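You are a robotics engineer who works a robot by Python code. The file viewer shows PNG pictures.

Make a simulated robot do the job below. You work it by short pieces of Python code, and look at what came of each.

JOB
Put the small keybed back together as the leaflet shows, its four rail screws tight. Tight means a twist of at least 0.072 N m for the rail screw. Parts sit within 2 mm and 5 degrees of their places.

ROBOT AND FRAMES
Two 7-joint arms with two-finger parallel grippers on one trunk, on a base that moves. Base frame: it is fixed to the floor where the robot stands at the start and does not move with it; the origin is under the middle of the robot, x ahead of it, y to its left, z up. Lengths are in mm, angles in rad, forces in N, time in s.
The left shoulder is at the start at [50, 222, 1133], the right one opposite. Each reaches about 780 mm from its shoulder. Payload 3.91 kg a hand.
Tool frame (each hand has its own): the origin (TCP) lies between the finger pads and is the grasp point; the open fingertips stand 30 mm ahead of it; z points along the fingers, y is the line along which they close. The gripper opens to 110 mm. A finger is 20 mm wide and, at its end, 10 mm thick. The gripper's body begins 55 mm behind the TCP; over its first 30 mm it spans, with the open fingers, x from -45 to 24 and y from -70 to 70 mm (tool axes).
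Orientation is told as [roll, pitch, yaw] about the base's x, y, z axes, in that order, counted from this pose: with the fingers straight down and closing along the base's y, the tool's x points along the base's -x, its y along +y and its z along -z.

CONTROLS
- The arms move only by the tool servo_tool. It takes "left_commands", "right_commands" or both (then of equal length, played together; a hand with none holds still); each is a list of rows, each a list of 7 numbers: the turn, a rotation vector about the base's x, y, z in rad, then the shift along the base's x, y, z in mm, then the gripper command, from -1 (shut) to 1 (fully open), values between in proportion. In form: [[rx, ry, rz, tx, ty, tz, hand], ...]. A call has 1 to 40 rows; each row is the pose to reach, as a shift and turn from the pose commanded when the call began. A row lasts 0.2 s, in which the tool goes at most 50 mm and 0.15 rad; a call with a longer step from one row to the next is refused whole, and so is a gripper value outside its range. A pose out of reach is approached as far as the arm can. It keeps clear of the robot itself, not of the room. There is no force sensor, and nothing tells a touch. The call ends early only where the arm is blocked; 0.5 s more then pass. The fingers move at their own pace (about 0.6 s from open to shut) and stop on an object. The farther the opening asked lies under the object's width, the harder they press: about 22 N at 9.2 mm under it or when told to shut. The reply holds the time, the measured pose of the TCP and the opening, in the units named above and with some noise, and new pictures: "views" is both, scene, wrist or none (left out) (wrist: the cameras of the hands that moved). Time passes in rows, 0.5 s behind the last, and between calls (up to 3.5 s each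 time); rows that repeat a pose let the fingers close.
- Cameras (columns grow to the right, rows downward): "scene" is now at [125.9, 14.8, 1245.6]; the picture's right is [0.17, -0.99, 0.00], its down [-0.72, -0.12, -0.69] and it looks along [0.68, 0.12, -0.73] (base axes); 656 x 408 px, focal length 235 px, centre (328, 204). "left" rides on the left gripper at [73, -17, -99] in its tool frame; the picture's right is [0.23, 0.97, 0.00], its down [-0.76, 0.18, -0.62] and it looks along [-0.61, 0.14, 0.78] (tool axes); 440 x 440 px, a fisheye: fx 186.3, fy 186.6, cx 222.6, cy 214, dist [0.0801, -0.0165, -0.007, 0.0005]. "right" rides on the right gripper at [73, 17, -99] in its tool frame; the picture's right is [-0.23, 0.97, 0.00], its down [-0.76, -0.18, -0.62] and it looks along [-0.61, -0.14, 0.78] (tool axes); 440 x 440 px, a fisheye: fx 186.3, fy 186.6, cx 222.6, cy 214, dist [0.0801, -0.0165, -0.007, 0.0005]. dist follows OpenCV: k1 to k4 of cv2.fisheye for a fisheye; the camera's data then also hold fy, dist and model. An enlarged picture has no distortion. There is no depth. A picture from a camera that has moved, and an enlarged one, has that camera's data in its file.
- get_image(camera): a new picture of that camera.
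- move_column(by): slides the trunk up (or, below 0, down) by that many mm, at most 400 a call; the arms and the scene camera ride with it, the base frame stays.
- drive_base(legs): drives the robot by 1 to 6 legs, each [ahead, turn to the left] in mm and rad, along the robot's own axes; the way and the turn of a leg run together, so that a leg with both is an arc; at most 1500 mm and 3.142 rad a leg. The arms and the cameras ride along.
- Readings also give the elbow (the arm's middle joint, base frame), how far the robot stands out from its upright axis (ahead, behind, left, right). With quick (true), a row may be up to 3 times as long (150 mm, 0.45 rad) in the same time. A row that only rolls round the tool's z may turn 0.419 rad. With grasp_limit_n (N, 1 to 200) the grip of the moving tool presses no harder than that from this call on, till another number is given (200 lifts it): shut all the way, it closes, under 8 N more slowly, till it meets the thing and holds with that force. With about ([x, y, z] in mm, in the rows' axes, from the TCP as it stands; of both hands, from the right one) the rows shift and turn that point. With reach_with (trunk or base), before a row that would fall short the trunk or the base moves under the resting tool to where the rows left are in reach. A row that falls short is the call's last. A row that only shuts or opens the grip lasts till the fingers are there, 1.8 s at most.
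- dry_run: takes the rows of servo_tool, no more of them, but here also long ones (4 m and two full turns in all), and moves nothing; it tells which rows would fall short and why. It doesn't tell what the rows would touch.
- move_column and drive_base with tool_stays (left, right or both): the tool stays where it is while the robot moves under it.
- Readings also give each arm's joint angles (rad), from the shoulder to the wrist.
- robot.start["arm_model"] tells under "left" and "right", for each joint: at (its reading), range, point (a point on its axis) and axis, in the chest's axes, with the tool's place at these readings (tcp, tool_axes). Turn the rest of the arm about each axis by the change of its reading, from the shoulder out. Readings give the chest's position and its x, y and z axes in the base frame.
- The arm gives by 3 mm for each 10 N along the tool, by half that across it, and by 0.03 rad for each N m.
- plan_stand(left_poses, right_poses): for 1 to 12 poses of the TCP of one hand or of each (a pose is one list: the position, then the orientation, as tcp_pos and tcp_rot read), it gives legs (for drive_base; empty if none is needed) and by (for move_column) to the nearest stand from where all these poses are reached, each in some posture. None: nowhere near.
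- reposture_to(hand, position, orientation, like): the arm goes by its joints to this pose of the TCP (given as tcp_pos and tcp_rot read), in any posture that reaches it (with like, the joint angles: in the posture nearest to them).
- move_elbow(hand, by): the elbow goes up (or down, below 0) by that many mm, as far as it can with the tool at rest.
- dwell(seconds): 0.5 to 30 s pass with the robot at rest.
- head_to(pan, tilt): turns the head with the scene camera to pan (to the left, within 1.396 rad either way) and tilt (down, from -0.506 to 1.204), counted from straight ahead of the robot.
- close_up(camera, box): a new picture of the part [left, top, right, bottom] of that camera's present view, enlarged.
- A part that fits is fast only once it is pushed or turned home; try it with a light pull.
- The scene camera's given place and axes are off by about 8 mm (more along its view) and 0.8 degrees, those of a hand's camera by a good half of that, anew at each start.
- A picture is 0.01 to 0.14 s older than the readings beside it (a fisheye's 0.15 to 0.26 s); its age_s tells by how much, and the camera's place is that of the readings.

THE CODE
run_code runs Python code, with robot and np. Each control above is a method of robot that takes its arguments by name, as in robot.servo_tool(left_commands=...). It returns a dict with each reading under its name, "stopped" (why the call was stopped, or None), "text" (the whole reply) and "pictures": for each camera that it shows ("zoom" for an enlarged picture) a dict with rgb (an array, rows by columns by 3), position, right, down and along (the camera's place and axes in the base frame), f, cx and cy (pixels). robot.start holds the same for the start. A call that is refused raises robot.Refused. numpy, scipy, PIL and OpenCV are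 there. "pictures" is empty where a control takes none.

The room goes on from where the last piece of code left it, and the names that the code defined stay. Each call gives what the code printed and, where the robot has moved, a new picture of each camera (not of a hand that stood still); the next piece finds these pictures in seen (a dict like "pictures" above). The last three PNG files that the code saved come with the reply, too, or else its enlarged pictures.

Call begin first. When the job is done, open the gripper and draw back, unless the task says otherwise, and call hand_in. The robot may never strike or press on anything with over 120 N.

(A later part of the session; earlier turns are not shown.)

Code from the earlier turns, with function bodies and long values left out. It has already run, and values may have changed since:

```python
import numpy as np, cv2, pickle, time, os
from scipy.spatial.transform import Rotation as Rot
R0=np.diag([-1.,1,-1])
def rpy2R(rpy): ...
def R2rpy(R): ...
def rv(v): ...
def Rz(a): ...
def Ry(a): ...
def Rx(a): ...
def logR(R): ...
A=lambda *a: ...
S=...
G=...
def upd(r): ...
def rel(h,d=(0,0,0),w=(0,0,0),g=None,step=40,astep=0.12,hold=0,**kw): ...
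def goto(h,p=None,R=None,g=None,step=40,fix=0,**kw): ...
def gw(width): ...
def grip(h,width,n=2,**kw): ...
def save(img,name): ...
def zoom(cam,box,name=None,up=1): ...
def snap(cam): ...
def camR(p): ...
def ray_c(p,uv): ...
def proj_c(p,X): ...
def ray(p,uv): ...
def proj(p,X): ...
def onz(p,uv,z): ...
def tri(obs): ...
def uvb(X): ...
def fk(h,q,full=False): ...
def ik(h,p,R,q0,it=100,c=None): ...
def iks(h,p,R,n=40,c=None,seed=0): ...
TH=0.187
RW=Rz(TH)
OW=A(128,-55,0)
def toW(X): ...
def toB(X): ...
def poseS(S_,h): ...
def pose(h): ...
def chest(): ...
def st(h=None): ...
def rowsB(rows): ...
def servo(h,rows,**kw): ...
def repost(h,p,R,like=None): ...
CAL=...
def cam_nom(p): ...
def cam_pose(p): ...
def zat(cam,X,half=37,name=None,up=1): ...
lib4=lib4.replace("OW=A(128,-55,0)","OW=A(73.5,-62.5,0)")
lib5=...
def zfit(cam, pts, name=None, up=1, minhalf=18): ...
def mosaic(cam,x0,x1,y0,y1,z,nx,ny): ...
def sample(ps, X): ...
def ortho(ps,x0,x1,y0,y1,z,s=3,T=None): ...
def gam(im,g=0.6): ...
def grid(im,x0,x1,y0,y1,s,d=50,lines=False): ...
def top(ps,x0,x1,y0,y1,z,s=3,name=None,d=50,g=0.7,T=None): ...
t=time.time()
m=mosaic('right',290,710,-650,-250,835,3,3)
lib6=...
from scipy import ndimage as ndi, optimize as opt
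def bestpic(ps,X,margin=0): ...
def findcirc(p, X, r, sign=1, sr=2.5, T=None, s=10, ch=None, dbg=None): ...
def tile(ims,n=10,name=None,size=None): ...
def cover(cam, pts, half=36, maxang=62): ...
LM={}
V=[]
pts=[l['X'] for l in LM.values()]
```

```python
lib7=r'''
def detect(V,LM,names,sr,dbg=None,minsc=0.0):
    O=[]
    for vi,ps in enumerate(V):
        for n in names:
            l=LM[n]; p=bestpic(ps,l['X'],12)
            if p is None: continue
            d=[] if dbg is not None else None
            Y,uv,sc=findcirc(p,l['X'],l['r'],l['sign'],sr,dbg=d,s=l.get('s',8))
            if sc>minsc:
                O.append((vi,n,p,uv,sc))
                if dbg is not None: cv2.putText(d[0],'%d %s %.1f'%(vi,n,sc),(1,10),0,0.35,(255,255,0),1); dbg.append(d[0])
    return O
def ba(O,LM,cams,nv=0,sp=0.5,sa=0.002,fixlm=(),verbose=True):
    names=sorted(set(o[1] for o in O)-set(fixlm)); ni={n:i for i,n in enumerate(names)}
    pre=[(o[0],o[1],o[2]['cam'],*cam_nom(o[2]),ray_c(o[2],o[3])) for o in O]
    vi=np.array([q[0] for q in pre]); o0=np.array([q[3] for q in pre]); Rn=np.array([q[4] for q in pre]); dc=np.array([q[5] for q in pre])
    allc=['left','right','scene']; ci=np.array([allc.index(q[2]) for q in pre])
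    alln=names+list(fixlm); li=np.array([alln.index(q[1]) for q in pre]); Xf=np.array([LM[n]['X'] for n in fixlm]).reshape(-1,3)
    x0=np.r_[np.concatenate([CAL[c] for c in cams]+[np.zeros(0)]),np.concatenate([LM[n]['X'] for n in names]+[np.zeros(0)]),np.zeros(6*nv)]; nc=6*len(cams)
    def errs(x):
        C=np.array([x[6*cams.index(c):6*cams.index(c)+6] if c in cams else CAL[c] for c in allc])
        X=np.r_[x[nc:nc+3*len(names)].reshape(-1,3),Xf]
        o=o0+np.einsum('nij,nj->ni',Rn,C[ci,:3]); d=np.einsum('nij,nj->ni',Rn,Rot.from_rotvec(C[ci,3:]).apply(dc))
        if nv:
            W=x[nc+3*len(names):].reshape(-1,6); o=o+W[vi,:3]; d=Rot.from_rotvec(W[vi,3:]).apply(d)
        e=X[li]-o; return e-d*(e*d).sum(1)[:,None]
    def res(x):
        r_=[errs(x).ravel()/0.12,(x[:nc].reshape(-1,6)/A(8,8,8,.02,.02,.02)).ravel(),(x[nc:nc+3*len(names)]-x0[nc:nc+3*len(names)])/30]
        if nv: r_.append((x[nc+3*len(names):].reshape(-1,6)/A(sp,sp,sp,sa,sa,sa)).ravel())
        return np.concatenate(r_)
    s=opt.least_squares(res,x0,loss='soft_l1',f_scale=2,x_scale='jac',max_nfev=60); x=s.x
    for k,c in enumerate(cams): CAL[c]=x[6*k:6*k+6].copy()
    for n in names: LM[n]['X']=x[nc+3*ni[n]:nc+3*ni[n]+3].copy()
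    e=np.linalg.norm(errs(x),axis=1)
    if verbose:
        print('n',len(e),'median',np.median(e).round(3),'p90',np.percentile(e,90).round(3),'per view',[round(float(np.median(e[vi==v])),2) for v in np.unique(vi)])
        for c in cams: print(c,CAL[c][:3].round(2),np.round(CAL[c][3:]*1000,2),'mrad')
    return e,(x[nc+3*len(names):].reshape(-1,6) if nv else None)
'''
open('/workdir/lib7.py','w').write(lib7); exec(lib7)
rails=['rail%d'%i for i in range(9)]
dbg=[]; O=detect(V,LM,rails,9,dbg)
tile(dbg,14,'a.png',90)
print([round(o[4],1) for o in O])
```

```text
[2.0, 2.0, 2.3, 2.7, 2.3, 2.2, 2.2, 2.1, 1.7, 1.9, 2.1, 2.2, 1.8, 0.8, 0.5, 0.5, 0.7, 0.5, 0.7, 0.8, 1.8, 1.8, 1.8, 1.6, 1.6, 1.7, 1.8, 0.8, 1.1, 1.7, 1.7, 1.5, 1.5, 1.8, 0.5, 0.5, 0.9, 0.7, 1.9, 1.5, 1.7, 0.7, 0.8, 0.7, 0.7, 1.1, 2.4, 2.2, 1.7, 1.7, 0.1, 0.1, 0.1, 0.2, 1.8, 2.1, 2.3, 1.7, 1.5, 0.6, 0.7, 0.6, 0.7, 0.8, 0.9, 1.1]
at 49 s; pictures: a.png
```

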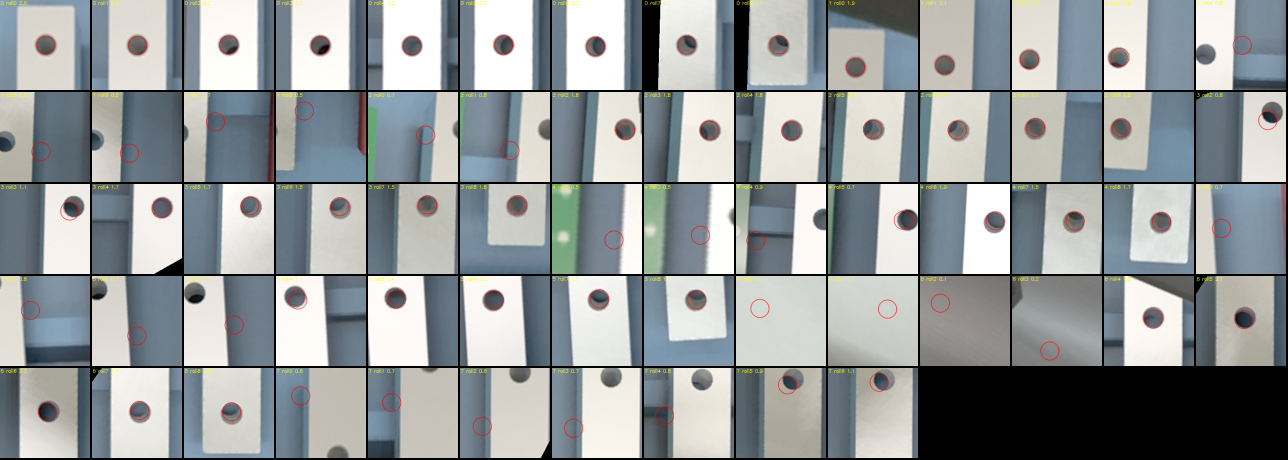

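```python
O=detect(V,LM,rails,13,None,1.4); e,_=ba(O,LM,['right'])
O=detect(V,LM,rails,6,None,1.4); e,_=ba(O,LM,['right'])
for n in rails: print(n,LM[n]['X'])
e,W=ba(O,LM,['right'],nv=len(V),sp=1.0,sa=0.004); print(W*A(1,1,1,1e3,1e3,1e3))
```

```text
n 52 median 1.751 p90 11.786 per view [0.48, 12.11, 3.32, 0.46, 4.65, 3.32, 0.86, 1.67]
right [-9.87 -0.9  -4.32] [-26.6   32.6    2.76] mrad
n 42 median 1.456 p90 4.713 per view [0.38, 2.67, 1.2, 4.14, 2.9, 0.44, 0.87]
right [-8.07 -1.9  -5.97] [-30.67  25.     5.46] mrad
rail0 [ 679.568 -327.285  837.849]
rail1 [ 632.789 -334.611  861.349]
rail2 [ 572.787 -333.757  854.929]
rail3 [ 544.305 -333.703  852.643]
rail4 [ 503.336 -333.97   851.323]
rail5 [ 462.116 -334.085  849.403]
rail6 [ 432.707 -334.209  847.736]
rail7 [ 368.139 -335.695  851.236]
rail8 [ 340.417 -334.638  845.003]
n 42 median 0.123 p90 0.216 per view [0.11, 0.09, 0.07, 0.27, 0.07, 0.16, 0.15]
right [-5.    7.54 -5.97] [0.32 9.46 0.06] mrad
[[  0.134  -0.532  -0.326  -3.43   -6.497   0.164]
 [ -0.     -0.      0.      0.      0.      0.   ]
 [ -0.297  -1.693  -0.699  -5.04   -1.258  40.637]
 [ -0.321  -0.38   -0.723  -1.071  -1.335   5.365]
 [  1.608   1.377  -1.93    4.075  -7.035  41.296]
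 [  0.215  -1.118   0.101  -4.316   3.791 -58.471]
 [ -0.579   0.601   1.528   2.197  -0.27   -7.222]
 [ -0.452   2.146   3.81    4.067   9.687 -18.235]]
at 49 s; pictures: none, as the robot has not moved
```

```python
def rest(t=1.0): return upd(robot.dwell(seconds=t))
CAL['right']=np.zeros(6)
for i,x in enumerate([668,640.8,574,544,501.6,458.8,428.8,361.6,334.4]): LM['rail%d'%i]['X']=A(x,-330.8,835)
for i in range(25): LM['dot%d'%i]=dict(X=A(659.6-i*13.617,-307,835),r=1.5,sign=-1)
V=[]
for p_,rpy in [([500,-330,960],[0,-0.3,-0.3]),([470,-330,980],[0,0,-0.3]),([480,-300,980],[0,0,-1.57]),([430,-330,970],[0,0,-2.4]),([400,-350,980],[0,0,-3.14]),([420,-380,980],[0,0.45,-1.57]),([430,-330,980],[0,0.5,-0.4]),([500,-330,930],[0,0,-0.1]),([420,-300,920],[0,0,-0.8])]:
    goto('right',p_,rpy2R(rpy)); a=pose('right'); rest(1.0); b=pose('right'); 
    V.append(cover('right',pts)); p=V[-1][0]; o,R=cam_nom(p); P,Rt=pose('right'); print(b[0]-a[0],logR(b[1]@a[1].T),Rt.T@(o-P),Rt.T@R[:,2],Rt.T@R[:,0],chest()[0])
O=detect(V,LM,rails,13,None,1.4); e,_=ba(O,LM,['right'])
O=detect(V,LM,rails,6,None,1.4); e,_=ba(O,LM,['right'])
for n in rails: print(n,LM[n]['X'])
e,W=ba(O,LM,['right'],nv=len(V),sp=1.0,sa=0.004); print(W*A(1,1,1,1e3,1e3,1e3))
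save(np.zeros((8,8,3)),'a.png')
```

```text
[ 0.486  0.417 -0.4  ] [ 0.001  0.002 -0.   ] [ 72.166  16.919 -99.819] [-0.606 -0.143  0.782] [-0.228  0.974  0.002] [  -0.542   -0.712 1139.2  ]
[0.037 0.197 0.2  ] [ 0.     0.001 -0.001] [ 72.174  18.714 -99.762] [-0.61  -0.141  0.78 ] [-0.228  0.974 -0.002] [  -0.542   -0.712 1139.2  ]
[-0.197  0.037  0.   ] [0. 0. 0.] [ 74.112  18.025 -98.91 ] [-0.607 -0.14   0.782] [-0.224  0.975 -0.   ] [  -0.167   -0.884 1143.8  ]
[0. 0. 0.] [0. 0. 0.] [ 73.044  16.098 -98.021] [-0.606 -0.142  0.782] [-0.227  0.974  0.001] [  -0.167   -0.884 1143.8  ]
[ 0.295 -0.056  0.   ] [-0.001  0.002  0.002] [ 74.256  16.999 -98.703] [-0.604 -0.143  0.784] [-0.228  0.974  0.001] [  -0.167   -0.884 1143.8  ]
[ 0.098 -0.019 -0.2  ] [ 0.     0.002 -0.001] [ 74.12   17.296 -99.772] [-0.606 -0.142  0.783] [-0.227  0.974  0.002] [   0.09    -1.137 1147.7  ]
[0. 0. 0.] [-0.    -0.    -0.001] [ 72.565  16.632 -99.512] [-0.606 -0.14   0.783] [-0.225  0.974 -0.   ] [  -0.345   -0.749 1152.5  ]
[-0.332 -0.141  0.4  ] [-0.001  0.001 -0.001] [  72.041   16.962 -100.524] [-0.606 -0.141  0.783] [-0.227  0.974 -0.001] [  -0.345   -0.749 1152.5  ]
[ 0.454 -0.289 -0.2  ] [-0.001  0.004  0.004] [  73.887   16.525 -100.281] [-0.607 -0.14   0.782] [-0.226  0.974 -0.001] [  -0.345   -0.749 1152.5  ]
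n 65 median 0.612 p90 1.214 per view [0.36, 1.42, 0.83, 0.48, 0.61, 0.72, 0.2, 0.55, 0.35]
right [-0.54  3.57 -0.78] [-2.72 -5.18  1.1 ] mrad
n 63 median 0.59 p90 1.241 per view [0.45, 1.43, 0.66, 0.65, 0.52, 0.78, 0.18, 0.55, 0.3]
right [-0.52  3.84 -0.91] [-2.23 -5.24  0.86] mrad
rail0 [ 667.764 -335.333  841.531]
rail1 [ 640.933 -335.138  841.58 ]
rail2 [ 575.311 -335.221  841.529]
rail3 [ 545.402 -335.015  841.473]
rail4 [ 503.166 -334.521  841.632]
rail5 [ 461.279 -334.227  841.631]
rail6 [ 431.517 -334.072  840.88 ]
rail7 [ 365.519 -333.782  841.567]
rail8 [ 338.938 -333.539  842.19 ]
n 63 median 0.098 p90 0.266 per view [0.08, 0.06, 0.09, 0.08, 0.12, 0.08, 0.17, 0.16, 0.29]
right [-1.96  3.14 -0.22] [-4.17 -2.34  6.15] mrad
[[ 0.098 -0.092 -0.454 -0.07  -1.124 -0.584]
 [-0.256 -0.697  0.017 -2.808  1.709  1.206]
 [-0.806 -0.187  0.223 -0.89   0.456 -1.225]
 [-0.147 -0.058  0.829 -0.832 -2.886  1.19 ]
 [ 0.093  0.227 -0.349  0.867  2.114 -1.289]
 [ 0.503  0.049 -0.655  0.044 -1.07  -0.554]
 [ 0.365  0.274  0.806  0.792  1.827 -0.327]
 [-0.635  0.334 -0.505  0.914 -1.799  0.434]
 [ 0.775  0.123  0.139  0.423  1.292  0.376]]
at 74 s; pictures: scene, right, a.png
```

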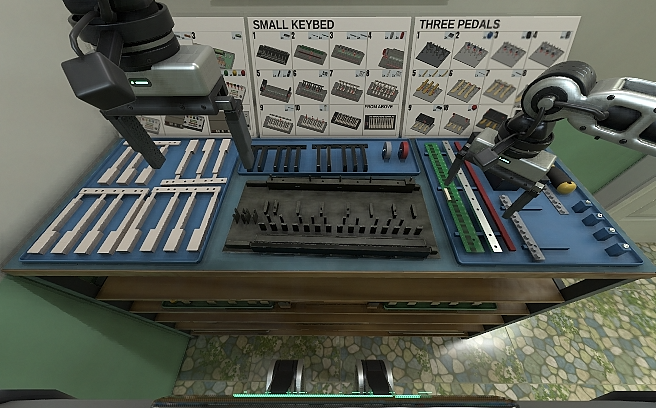

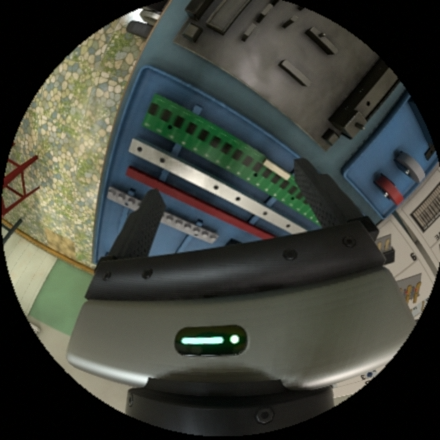

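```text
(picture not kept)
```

```python
for n,l in LM.items():
    if not n.startswith('rail'):
        l['X']=l['X']+A(1.5,-3.3,0); l['X'][0]=503+(l['X'][0]-503)*0.985; l['X'][2]=838.5
others=[n for n in LM if not n.startswith('rail')]
def setcorr(V,W):
    for ps,w in zip(V,W):
        for p in ps: p['corr']=w
def clearcorr(V):
    for ps in V:
        for p in ps: p.pop('corr',None)
setcorr(V,W)
O=detect(V,LM,list(LM),3.5,None,1.0); e,W=ba(O,LM,['right'],nv=len(V),sp=0.6,sa=0.002); setcorr(V,W)
O=detect(V,LM,list(LM),1.5,None,1.0); e,W=ba(O,LM,['right'],nv=len(V),sp=0.6,sa=0.002)
O=[o for o,x in zip(O,e) if x<0.5]; e,W=ba(O,LM,['right'],nv=len(V),sp=0.6,sa=0.002); setcorr(V,W)
print(W*A(1,1,1,1e3,1e3,1e3))
for n in LM: 
    if not n.startswith('dot') or n in('dot0','dot12','dot24'): print(n,LM[n]['X'].round(2),sum(o[1]==n for o in O))
for ps in V:
    p=ps[0]; o,R=cam_pose(p); on,Rn=cam_nom(p); P,Rt=poseS(p['S'],'right'); 
    c0,Rc=toW(p['S']['chest position']),RW.T@np.array(p['S']['chest axes']).T
    Pf,Rf=fk('right',p['S']['right_joint angles']); Pf=Rc@Pf+c0; Rf=Rc@Rf
    print(Rt.T@(o-P),logR(Rt.T@R)*1000,'| fk',Rf.T@(o-Pf),logR(Rf.T@R)*1000)
```

```text
n 297 median 0.04 p90 0.146 per view [0.05, 0.03, 0.02, 0.04, 0.06, 0.03, 0.04, 0.06, 0.05]
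right [-1.72  2.23 -0.31] [-6.99 -1.95  2.72] mrad
n 294 median 0.038 p90 0.132 per view [0.05, 0.03, 0.03, 0.03, 0.06, 0.03, 0.04, 0.06, 0.05]
right [-1.68  2.19 -0.31] [-6.97 -1.95  2.54] mrad
n 294 median 0.038 p90 0.132 per view [0.05, 0.03, 0.03, 0.03, 0.06, 0.03, 0.04, 0.06, 0.05]
right [-1.68  2.18 -0.31] [-6.97 -1.95  2.55] mrad
[[ 0.054  0.176 -0.362 -0.176 -0.387  0.583]
 [-0.175 -0.933 -0.145 -1.177  1.817  1.497]
 [-1.064 -0.03   0.525 -0.139 -0.351 -0.792]
 [ 0.15  -0.314  0.908  0.602 -1.513  0.876]
 [ 0.257  0.241  0.06   0.931  2.61  -0.932]
 [ 0.342 -0.018 -0.474 -0.718 -1.057 -1.44 ]
 [-0.028  0.125  0.177  0.615  0.289 -0.649]
 [-0.151  0.83  -0.365 -0.815  0.326 -0.197]
 [ 0.382 -0.131 -0.161 -0.005 -0.116  0.177]]
rail0 [ 666.86 -335.65  841.71] 4
rail1 [ 640.   -335.43  841.74] 4
rail2 [ 574.07 -334.99  842.06] 7
rail3 [ 544.39 -334.76  841.97] 8
rail4 [ 502.59 -334.4   841.9 ] 9
rail5 [ 460.87 -334.14  841.44] 9
rail6 [ 431.15 -333.88  841.21] 9
rail7 [ 365.58 -333.5   841.73] 8
rail8 [ 339.13 -333.21  842.48] 8
bh0 [ 626.66 -301.36  835.28] 5
bh1 [ 521.96 -300.59  835.8 ] 9
bh2 [ 462.36 -300.14  835.7 ] 9
bh3 [ 358.16 -299.43  836.04] 8
sh0 [ 447.04 -418.34  836.81] 9
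sh1 [ 342.52 -417.64  836.76] 8
sh2 [ 457.  -539.8  838.5] 0
kh [ 523.77 -479.67  837.87] 1
dot0 [ 663.43 -310.    835.3 ] 4
dot12 [ 499.08 -308.78  835.95] 7
dot24 [ 335.4  -307.62  836.11] 8
[  71.182   15.121 -101.074] [-481.067 -610.643 1724.875] | fk [  71.006   15.917 -100.642] [-480.768 -610.248 1723.419]
[  70.986   15.783 -101.223] [-484.213 -611.912 1723.824] | fk [  71.353   16.015 -100.101] [-480.737 -611.175 1724.553]
[  72.982   14.979 -101.032] [-483.231 -608.586 1722.828] | fk [  72.604   15.108 -100.847] [-484.493 -609.341 1723.025]
[  71.85    14.452 -100.527] [-480.831 -608.159 1724.634] | fk [  72.857   15.002 -101.376] [-481.07  -608.898 1726.073]
[  73.42    14.775 -100.358] [-480.376 -611.193 1726.379] | fk [  73.375   13.722 -100.674] [-482.727 -612.122 1723.834]
[  72.804   15.658 -100.954] [-482.142 -609.388 1725.334] | fk [  73.488   15.558 -100.642] [-481.004 -608.991 1725.462]
[  71.616   14.754 -101.229] [-481.951 -607.004 1724.214] | fk [  71.975   15.313 -101.762] [-481.464 -608.396 1725.162]
[  71.182   15.786 -101.753] [-482.076 -608.888 1725.589] | fk [  71.166   15.741 -101.551] [-480.43  -608.248 1726.594]
[  72.433   14.722 -101.718] [-483.76  -609.196 1724.154] | fk [  71.346   15.615 -101.907] [-482.904 -609.367 1724.153]
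at 74 s; pictures: none, as the robot has not moved
```

```python
def dump():
    pickle.dump(dict(CAL=CAL,LM=LM),open('/workdir/state.pkl','wb'))
dump(); VR=V
st()
goto('left',[380,300,1060],R0); 
goto('right',[430,-300,1000]); goto('right',[470,-90,1010],rpy2R([0,0.15,0]));rest(1.0); st()
C1=mosaic('right',320,540,-230,230,845,3,5)
top(C1,320,540,-230,230,845,3,'a.png',g=0.5);
```

```text
left [ 351.2  166.8 1080.8] [0.002 0.002 0.   ] w 110.0 q [ 1.96  0.86 -1.6   2.09 -1.21  1.68 -1.89] elb [ 244.  434. 1233.]
right [ 421.9 -300.   920.4] [-0.002 -0.002 -0.796] w 110.0 q [ 1.36  1.11 -1.46  1.86 -1.68  1.53 -1.6 ] elb [ 195. -482. 1122.]
left [ 380.2  300.2 1059.3] [0.001 0.003 0.   ] w 110.0 q [ 1.88  1.2  -1.6   1.99 -1.36  1.76 -2.33] elb [ 174.  489. 1193.]
right [ 467.8  -90.1 1008.6] [-0.003  0.147 -0.001] w 110.0 q [ 1.54  0.4  -1.38  1.43 -1.5   1.83 -2.1 ] elb [ 330. -321. 1149.]
at 80 s; pictures: scene, right, left, a.png
```

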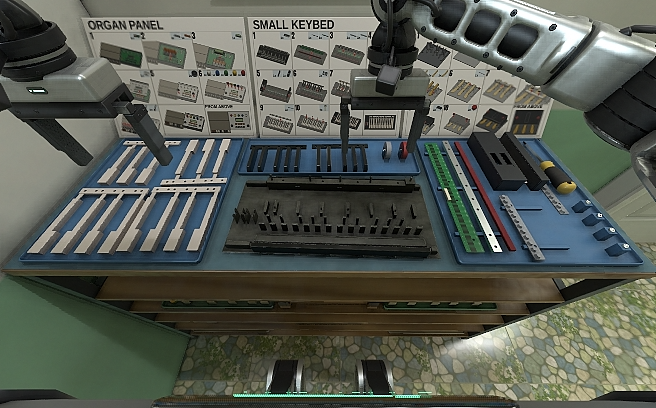

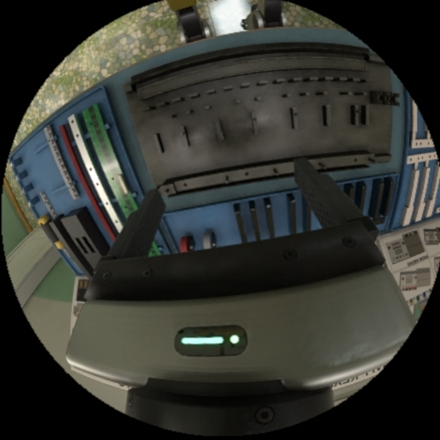

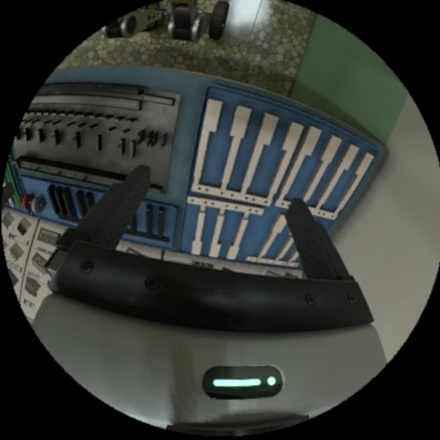

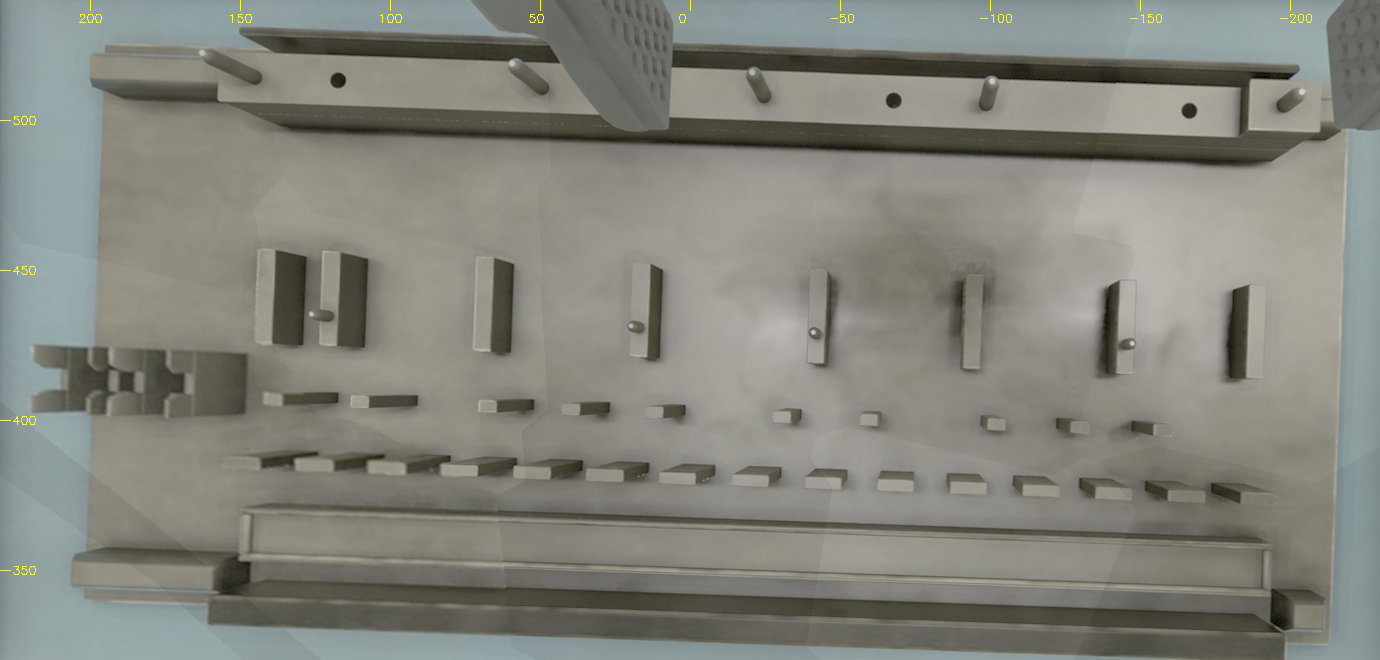

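```python
VC=[C1]
tray=[LM[n]['X'] for n in ['rail2','rail3','rail4','rail5','rail6','rail7','dot8','dot12','dot16','dot20']]
VC[0]=C1+cover('right',tray)
for p_,rpy in [([480,-150,950],[0,0,0]),([470,60,950],[0,0,0]),([440,-60,950],[0,0,-1.57]),([400,-80,960],[0,0,-3.14]),([440,0,950],[0,0,0.8])]:
    goto('right',p_,rpy2R(rpy)); rest(1.0); st('right')
    VC.append(mosaic('right',325,535,-220,220,845,3,6)+cover('right',tray))
top(VC[1],320,540,-230,230,845,3,'a.png',g=0.6);top(VC[3],320,540,-230,230,845,3,'b.png',g=0.6);top(VC[4],320,540,-230,230,845,3,'c.png',g=0.6);
```

```text
right [ 482.2 -150.   949.9] [ 0.005  0.003 -0.001] w 110.0 q [ 1.48  0.61 -1.49  1.58 -1.64  1.6  -2.17] elb [ 305. -375. 1133.]
refused the op, or a key or number that it needs
right [469.1  60.3 950.2] [ 0.    -0.001 -0.001] w 110.0 q [ 1.5  -0.01 -1.51  1.2  -1.66  1.6  -1.94] elb [ 348. -200. 1134.]
right [440.3 -60.4 950.8] [-0.001  0.003 -1.568] w 110.0 q [ 1.41  0.41 -1.43  1.66 -1.71  1.66 -0.34] elb [ 324. -321. 1115.]
right [400.4 -79.2 959.2] [ 0.002 -0.005 -3.141] w 110.0 q [ 1.35  0.51 -1.34  1.87 -1.72  1.74  1.33] elb [ 315. -351. 1103.]
right [438.9  -5.7 951.6] [-0.     0.005  0.984] w 110.0 q [ 2.24 -0.15 -2.55  1.55 -0.52  0.82  3.03] elb [ 286. -169. 1327.]
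at 99 s; pictures: scene, right, a.png, b.png, c.png
```

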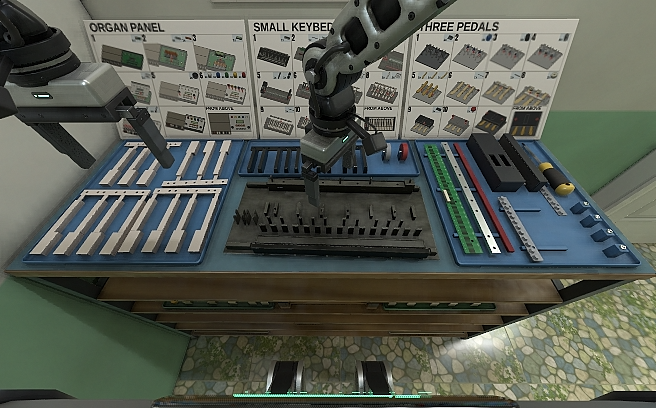

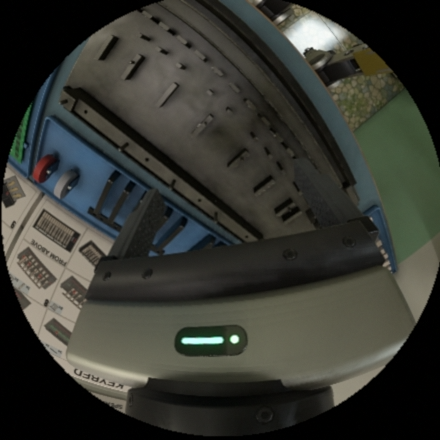

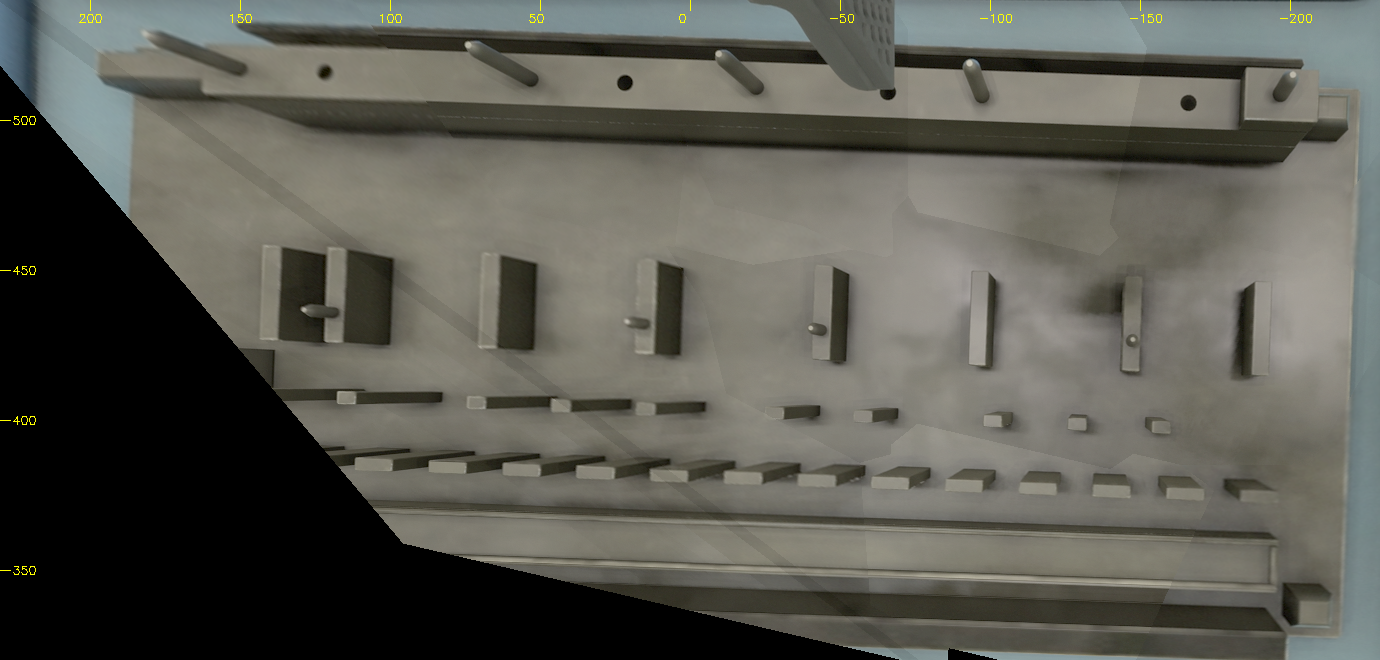

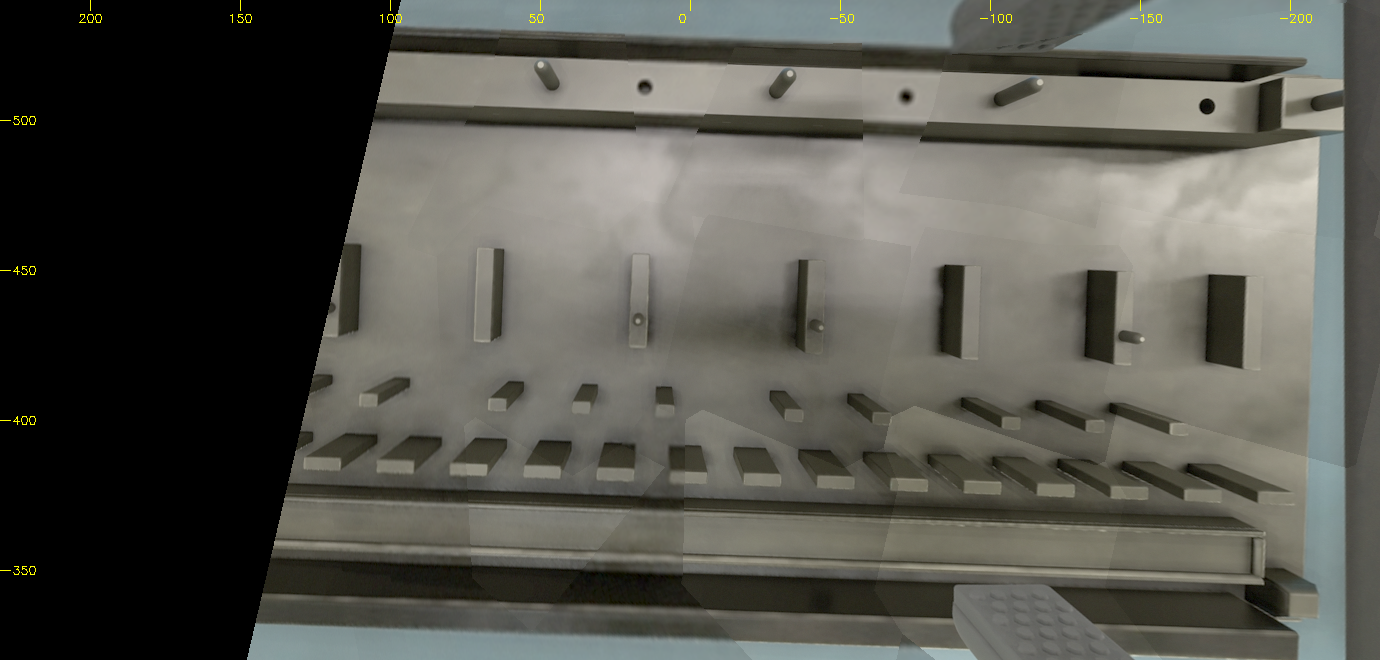

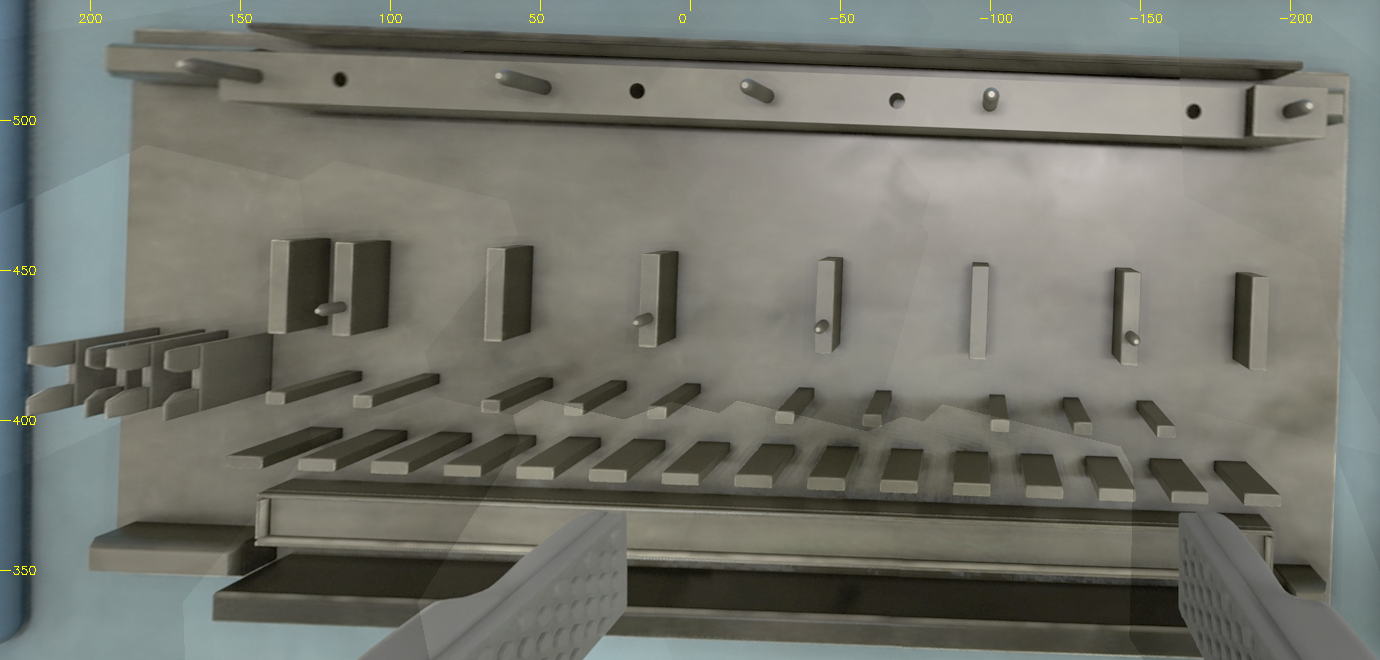

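```python
lib8=r'''
def rest(t=1.0): return upd(robot.dwell(seconds=t))
def elbow(h,z):
    by=z-S[h+'_elbow'][2]
    if abs(by)>5: upd(robot.move_elbow(hand=h,by=float(by)))
def rotto(h,R,p=None):
    # rotation vector to R; for a large turn about the tool's axis take the way that the wrist allows
    p0,R_=pose(h); w=logR(R@R_.T); a=np.linalg.norm(w)
    if a>1.2 and abs(w@R_[:,2])/a>0.8:
        q=S[h+'_joint angles']; ax=chest()[1]@fk(h,q,True)[3][6]; w2=w*(a-2*np.pi)/a
        if abs(q[6]+w2@ax)<abs(q[6]+w@ax): w=w2
    return w
def goto(h,p=None,R=None,g=None,step=40,fix=0,**kw):
    for i in range(1+fix):
        p0,R_=pose(h)
        d=np.zeros(3) if p is None else np.array(p,float)-p0
        w=np.zeros(3) if R is None else rotto(h,R)
        r=rel(h,d,w,g,step,**kw)
        if r.get('stopped'): break
    p0,R_=pose(h)
    if (p is not None and np.linalg.norm(p0-p)>5) or (R is not None and np.linalg.norm(logR(R@R_.T))>0.03): print('SHORT',h,p0.round(1),R2rpy(R_).round(3))
    return r
def setcorr(V,W):
    for ps,w in zip(V,W):
        for p in ps: p['corr']=w
def dump(): pickle.dump({k:globals()[k] for k in ['CAL','LM','K'] if k in globals()},open('/workdir/state.pkl','wb'))
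'''
open('/workdir/lib8.py','w').write(lib8); exec(lib8)
rel('right',[0,-120,50],[0,0,3.2]); elbow('right',1140); goto('right',[430,-250,1020],rpy2R([0,0,-1.0])); st('right')
def o2w(col,row,x1=540,y1=230,s=3,z=845): return A(x1-(row+.5)/s,y1-(col+.5)/s,z)
def trio(obs,**kw):
    # obs: (list of pictures, col,row) picked in top views
    L=[]
    for ps,c,r_ in obs:
        X=o2w(c,r_,**kw); p=bestpic(ps,X); L.append((p,proj(p,X)))
    return tri(L)
for n,obs in {'h0':[(0,338,80),(1,325,72),(4,340,79)],'h1':[(1,625,83),(3,645,87),(4,637,91)],'h2':[(0,894,100),(3,906,97),(4,897,101)],'h3':[(0,1189,111),(1,1188,103),(3,1207,106),(4,1194,112)]}.items():
    X,e=trio([(VC[i],c,r_) for i,c,r_ in obs]); print(n,X,e); LM['c'+n]=dict(X=X,r=2.4,sign=1)
ch=['ch0','ch1','ch2','ch3']; fixed=[n for n in LM if n not in ch and n not in('sh2','kh')]
dbg=[];O=detect(VC,LM,ch,2.5,dbg,0.5); tile(dbg,12,'a.png',100)
O2=detect(VC,LM,fixed,2.5,None,1.2); print(len(O2),[sum(o[0]==v for o in O2) for v in range(6)])
```

```text
right [ 430.3 -251.5 1020.8] [ 0.005 -0.002 -0.998] w 110.0 q [ 1.48  0.96 -1.28  1.85 -1.56  1.79 -1.26] elb [ 236. -455. 1147.]
h0 [512.151 113.03  850.427] [1.04, 1.22, 1.44]
h1 [508.351  14.5   852.976] [0.86, 0.45, 1.06]
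h2 [505.227 -69.25  851.081] [1.23, 0.84, 0.64]
h3 [ 501.5   -164.778  853.156] [1.55, 0.3, 1.11, 0.58]
56 [18, 23, 0, 0, 13, 2]
at 108 s; pictures: scene, right, a.png
```

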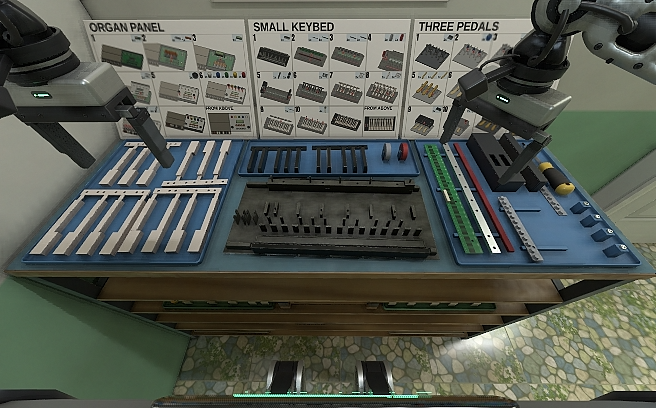

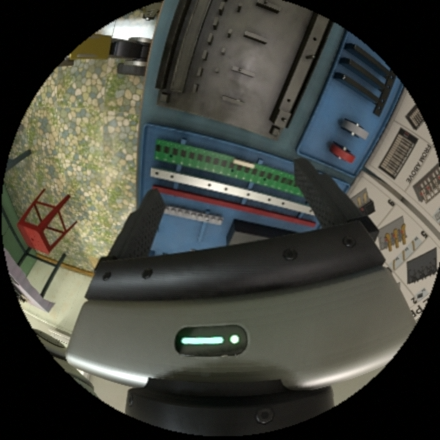

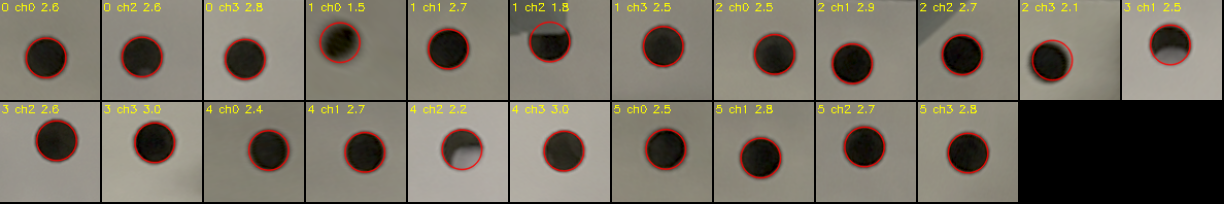

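```python
O=detect(VC,LM,ch,4,None,2.0); 
e,W=ba(O+O2,LM,[],nv=6,sp=0.6,sa=0.002,fixlm=fixed); setcorr(VC,W); print(W*A(1,1,1,1e3,1e3,1e3))
for n in ch: print(LM[n]['X'])
lib9=r'''
def findrect(p,X,hx,hy,yaw=0,sr=2.5,s=8,dbg=None,sign=0):
    X=np.asarray(X,float); Rr=Rz(yaw); nx=int((hx+sr+1.2)*s); ny=int((hy+sr+1.2)*s); gx_=np.arange(-nx,nx+1)/s; gy_=np.arange(-ny,ny+1)/s
    P=X-gx_[:,None,None]*Rr[:,0]-gy_[None,:,None]*Rr[:,1]
    im=sample(p,P); gr=np.sqrt(im.astype(float).mean(2)+4); gr=ndi.gaussian_filter(gr,0.15*s); g0,g1=np.gradient(gr*s)
    def k(h1,h2):
        a=np.arange(-int((hx+.7)*s),int((hx+.7)*s)+1)/s; b=np.arange(-int((hy+.7)*s),int((hy+.7)*s)+1)/s
        return a[:,None]+0*b[None,:],b[None,:]+0*a[:,None]
    a,b=k(hx,hy); sc=0
    for sg in(-1,1):
        w=np.exp(-.5*((a-sg*hx)/0.2)**2)*(np.abs(b)<hy-0.3); t=cv2.filter2D(g0,-1,w/w.sum()); sc=sc+np.sqrt(np.abs(t) if sign==0 else np.maximum(t*sg*sign,0))
        w=np.exp(-.5*((b-sg*hy)/0.2)**2)*(np.abs(a)<hx-0.3); t=cv2.filter2D(g1,-1,w/w.sum()); sc=sc+np.sqrt(np.abs(t) if sign==0 else np.maximum(t*sg*sign,0))
    sc=sc/4; sc[np.maximum(np.abs(gx_[:,None]),np.abs(gy_[None,:]))>sr]=-9
    i,j=np.unravel_index(sc.argmax(),sc.shape)
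    def sub(a,b,c): return 0 if min(a,c)<-8 else 0.5*(a-c)/(a-2*b+c-1e-12)
    di=sub(sc[i-1,j],sc[i,j],sc[i+1,j]); dj=sub(sc[i,j-1],sc[i,j],sc[i,j+1])
    Y=X-(i+di-nx)/s*Rr[:,0]-(j+dj-ny)/s*Rr[:,1]
    if dbg is not None:
        d=gam(im,0.6).copy()
        for u in(-1,1):
            for v in(-1,1): cv2.circle(d,(int((j+dj+v*hy*s)*16),int((i+di+u*hx*s)*16)),24,(255,0,0),-1,cv2.LINE_AA,4)
        dbg.append(d)
    return Y,proj(p,Y),float(sc[i,j])
def detect(V,LM,names,sr,dbg=None,minsc=0.0):
    O=[]
    for vi,ps in enumerate(V):
        for n in names:
            l=LM[n]; p=bestpic(ps,l['X'],12)
            if p is None: continue
            d=[] if dbg is not None else None
            if 'r' in l: Y,uv,sc=findcirc(p,l['X'],l['r'],l['sign'],sr,dbg=d,s=l.get('s',8))
            else: Y,uv,sc=findrect(p,l['X'],l['hx'],l['hy'],l['yaw'],sr,dbg=d,sign=l.get('sign',0))
            if sc>minsc*l.get('k',1):
                O.append((vi,n,p,uv,sc))
                if dbg is not None: cv2.putText(d[0],'%d %s %.1f'%(vi,n,sc),(1,10),0,0.35,(255,255,0),1); dbg.append(d[0])
    return O
'''
open('/workdir/lib9.py','w').write(lib9); exec(lib9)
Xs=np.array([LM[n]['X'] for n in ch]); k=np.polyfit(Xs[:,1],Xs[:,0],1); psi=-np.arctan(k[0]); print('psi',psi)
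K=dict(o=Xs.mean(0)*A(1,1,0),R=Rz(psi),psi=psi); print(K)
def toC(X): return (np.asarray(X,float)-K['o'])@K['R']
def frC(X): return np.asarray(X,float)@K['R'].T+K['o']
ims=[top(VC[i],-150,-50,-80,20,841,7,d=10,g=0.6,T=(K['o'],K['R'])) for i in [0,2,3,4]]
tile(ims,2,'a.png');
```

```text
n 76 median 0.091 p90 0.232 per view [0.09, 0.09, 0.06, 0.02, 0.15, 0.07]
[[ 0.411 -2.486 -0.42   0.409 -2.213  1.199]
 [-0.059 -0.837 -1.084 -1.076 -0.03   1.327]
 [ 0.091 -1.201  0.769 -3.93  -0.987  0.655]
 [-0.952 -0.544  0.019 -1.528  1.816 -0.521]
 [-0.03  -0.427  1.119  0.069  3.012  1.875]
 [ 0.243 -1.534  0.044  0.907  0.873  1.394]]
[511.024 109.584 852.698]
[507.678  13.814 852.806]
[504.747 -70.213 852.903]
[ 501.147 -165.672  853.742]
psi -0.03578076757399208
{'o': array([506.149, -28.122,   0.   ]), 'R': array([[ 0.999,  0.036,  0.   ],
       [-0.036,  0.999, -0.   ],
       [-0.   ,  0.   ,  1.   ]]), 'psi': np.float64(-0.03578076757399208)}
at 108 s; pictures: a.png
```

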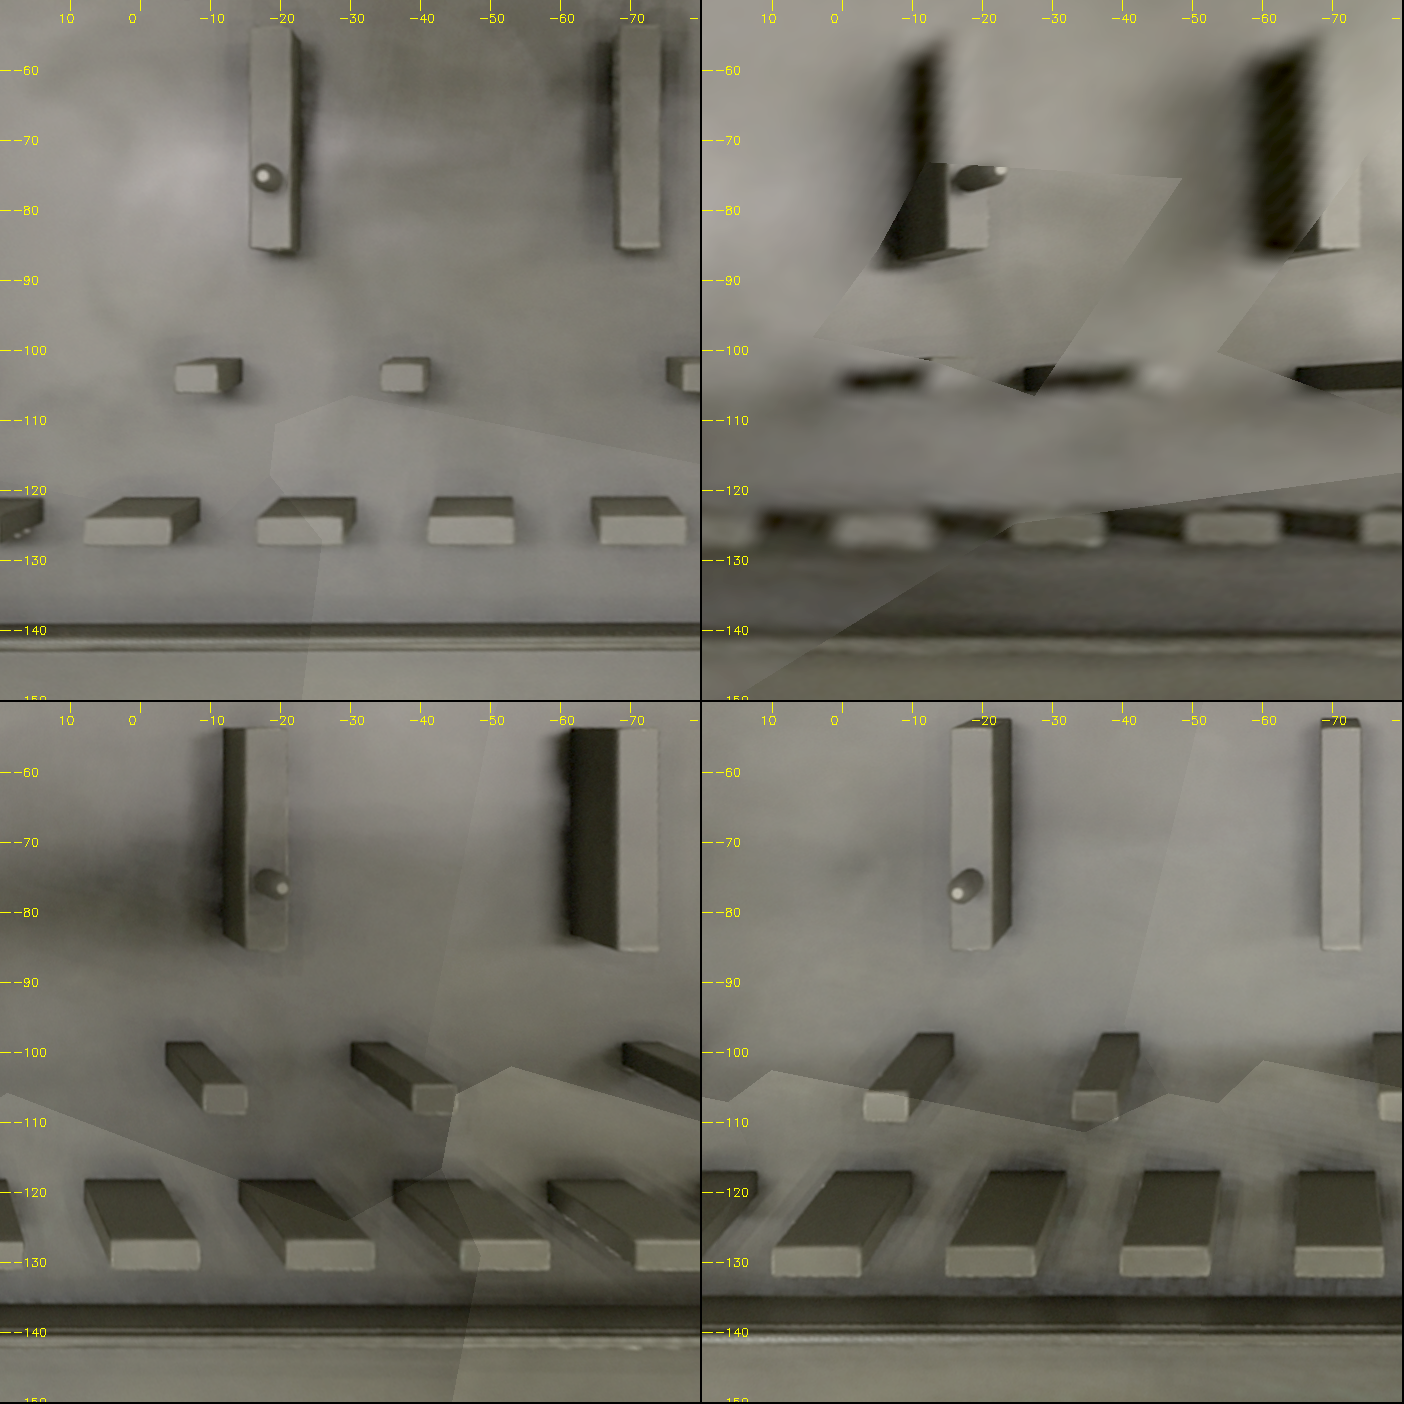

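```python
lib10=r'''
def sample(ps,X):
    if isinstance(ps,dict): ps=[ps]
    img=np.zeros(X.shape[:2]+(3,),np.uint8); best=np.zeros(X.shape[:2])
    for p in ps:
        o,R=cam_pose(p); Xc=(X-o)@R
        uv=proj_c(p,Xc).astype(np.float32); H_,W_=p['rgb'].shape[:2]
        m=np.minimum(np.minimum(uv[...,0],W_-1-uv[...,0]),np.minimum(uv[...,1],H_-1-uv[...,1]))
        m[Xc[...,2]<1]=-1; m=np.minimum(m,12+m*0.01)*p['f']; k=m>best
        if not k.any(): continue
        im=cv2.remap(p['rgb'],np.clip(uv[...,0],-9,999),np.clip(uv[...,1],-9,999),cv2.INTER_CUBIC); img[k]=im[k]; best[k]=m[k]
    return img
'''
open('/workdir/lib10.py','w').write(lib10); exec(lib10)
for i,y in enumerate([166,145.5,94,41.2,-18.4,-71.3,-123,-166]): LM['rib%d'%i]=dict(X=frC([-69.5,y,841]),hx=16,hy=3,yaw=psi,k=0.25)
for i in range(15): LM['wp%d'%i]=dict(X=frC([-124.5,164-164/7*i,851.5]),hx=2,hy=6,yaw=psi,k=0.25)
ribs=['rib%d'%i for i in range(8)]; wps=['wp%d'%i for i in range(15)]
dbg=[];Or=detect(VC,LM,ribs,3,dbg,1.0); tile([cv2.resize(d,None,fx=.5,fy=.5) for d in dbg],22,'a.png')
dbg=[];Ow=detect(VC,LM,wps,2.5,dbg,1.0); tile([cv2.resize(d,None,fx=.6,fy=.6) for d in dbg],14,'b.png')
print([round(o[4],2) for o in Or]);print([round(o[4],2) for o in Ow])
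```

```text
[2.04, 1.87, 1.76, 1.43, 1.37, 1.55, 1.48, 1.31, 1.57, 1.91, 1.85, 1.63, 1.39, 1.65, 1.57, 1.38, 1.78, 1.6, 1.91, 1.28, 1.37, 1.45, 1.69, 1.4, 1.61, 1.34, 0.92, 1.29, 1.37, 1.2, 1.87, 1.93, 1.92, 1.78, 1.53, 1.52, 1.61, 1.5, 1.78, 1.87, 1.87, 1.55, 1.27, 1.66, 1.51, 1.56]
[1.21, 2.07, 2.1, 1.98, 2.03, 1.84, 1.69, 1.6, 1.61, 1.53, 1.63, 1.58, 1.62, 1.59, 1.25, 2.03, 2.0, 2.1, 2.11, 1.97, 1.86, 1.74, 1.73, 1.66, 1.53, 1.64, 1.54, 1.15, 1.43, 1.91, 1.65, 1.6, 1.88, 1.88, 1.85, 1.88, 1.97, 2.07, 2.23, 2.3, 2.3, 1.82, 1.08, 1.94, 1.82, 1.96, 1.74, 1.62, 1.48, 1.74, 1.67, 1.88, 1.82, 1.87, 1.76, 1.59, 1.25, 1.31, 1.9, 1.95, 2.08, 2.13, 2.05, 1.94, 1.78, 1.69, 1.75, 1.88, 1.7, 1.86, 1.81, 1.72, 0.48, 0.45, 0.52, 0.75, 2.0, 1.79, 1.74, 1.71, 1.88, 1.73, 1.69, 1.85, 1.86, 2.11, 1.54]
at 108 s; pictures: a.png, b.png
```

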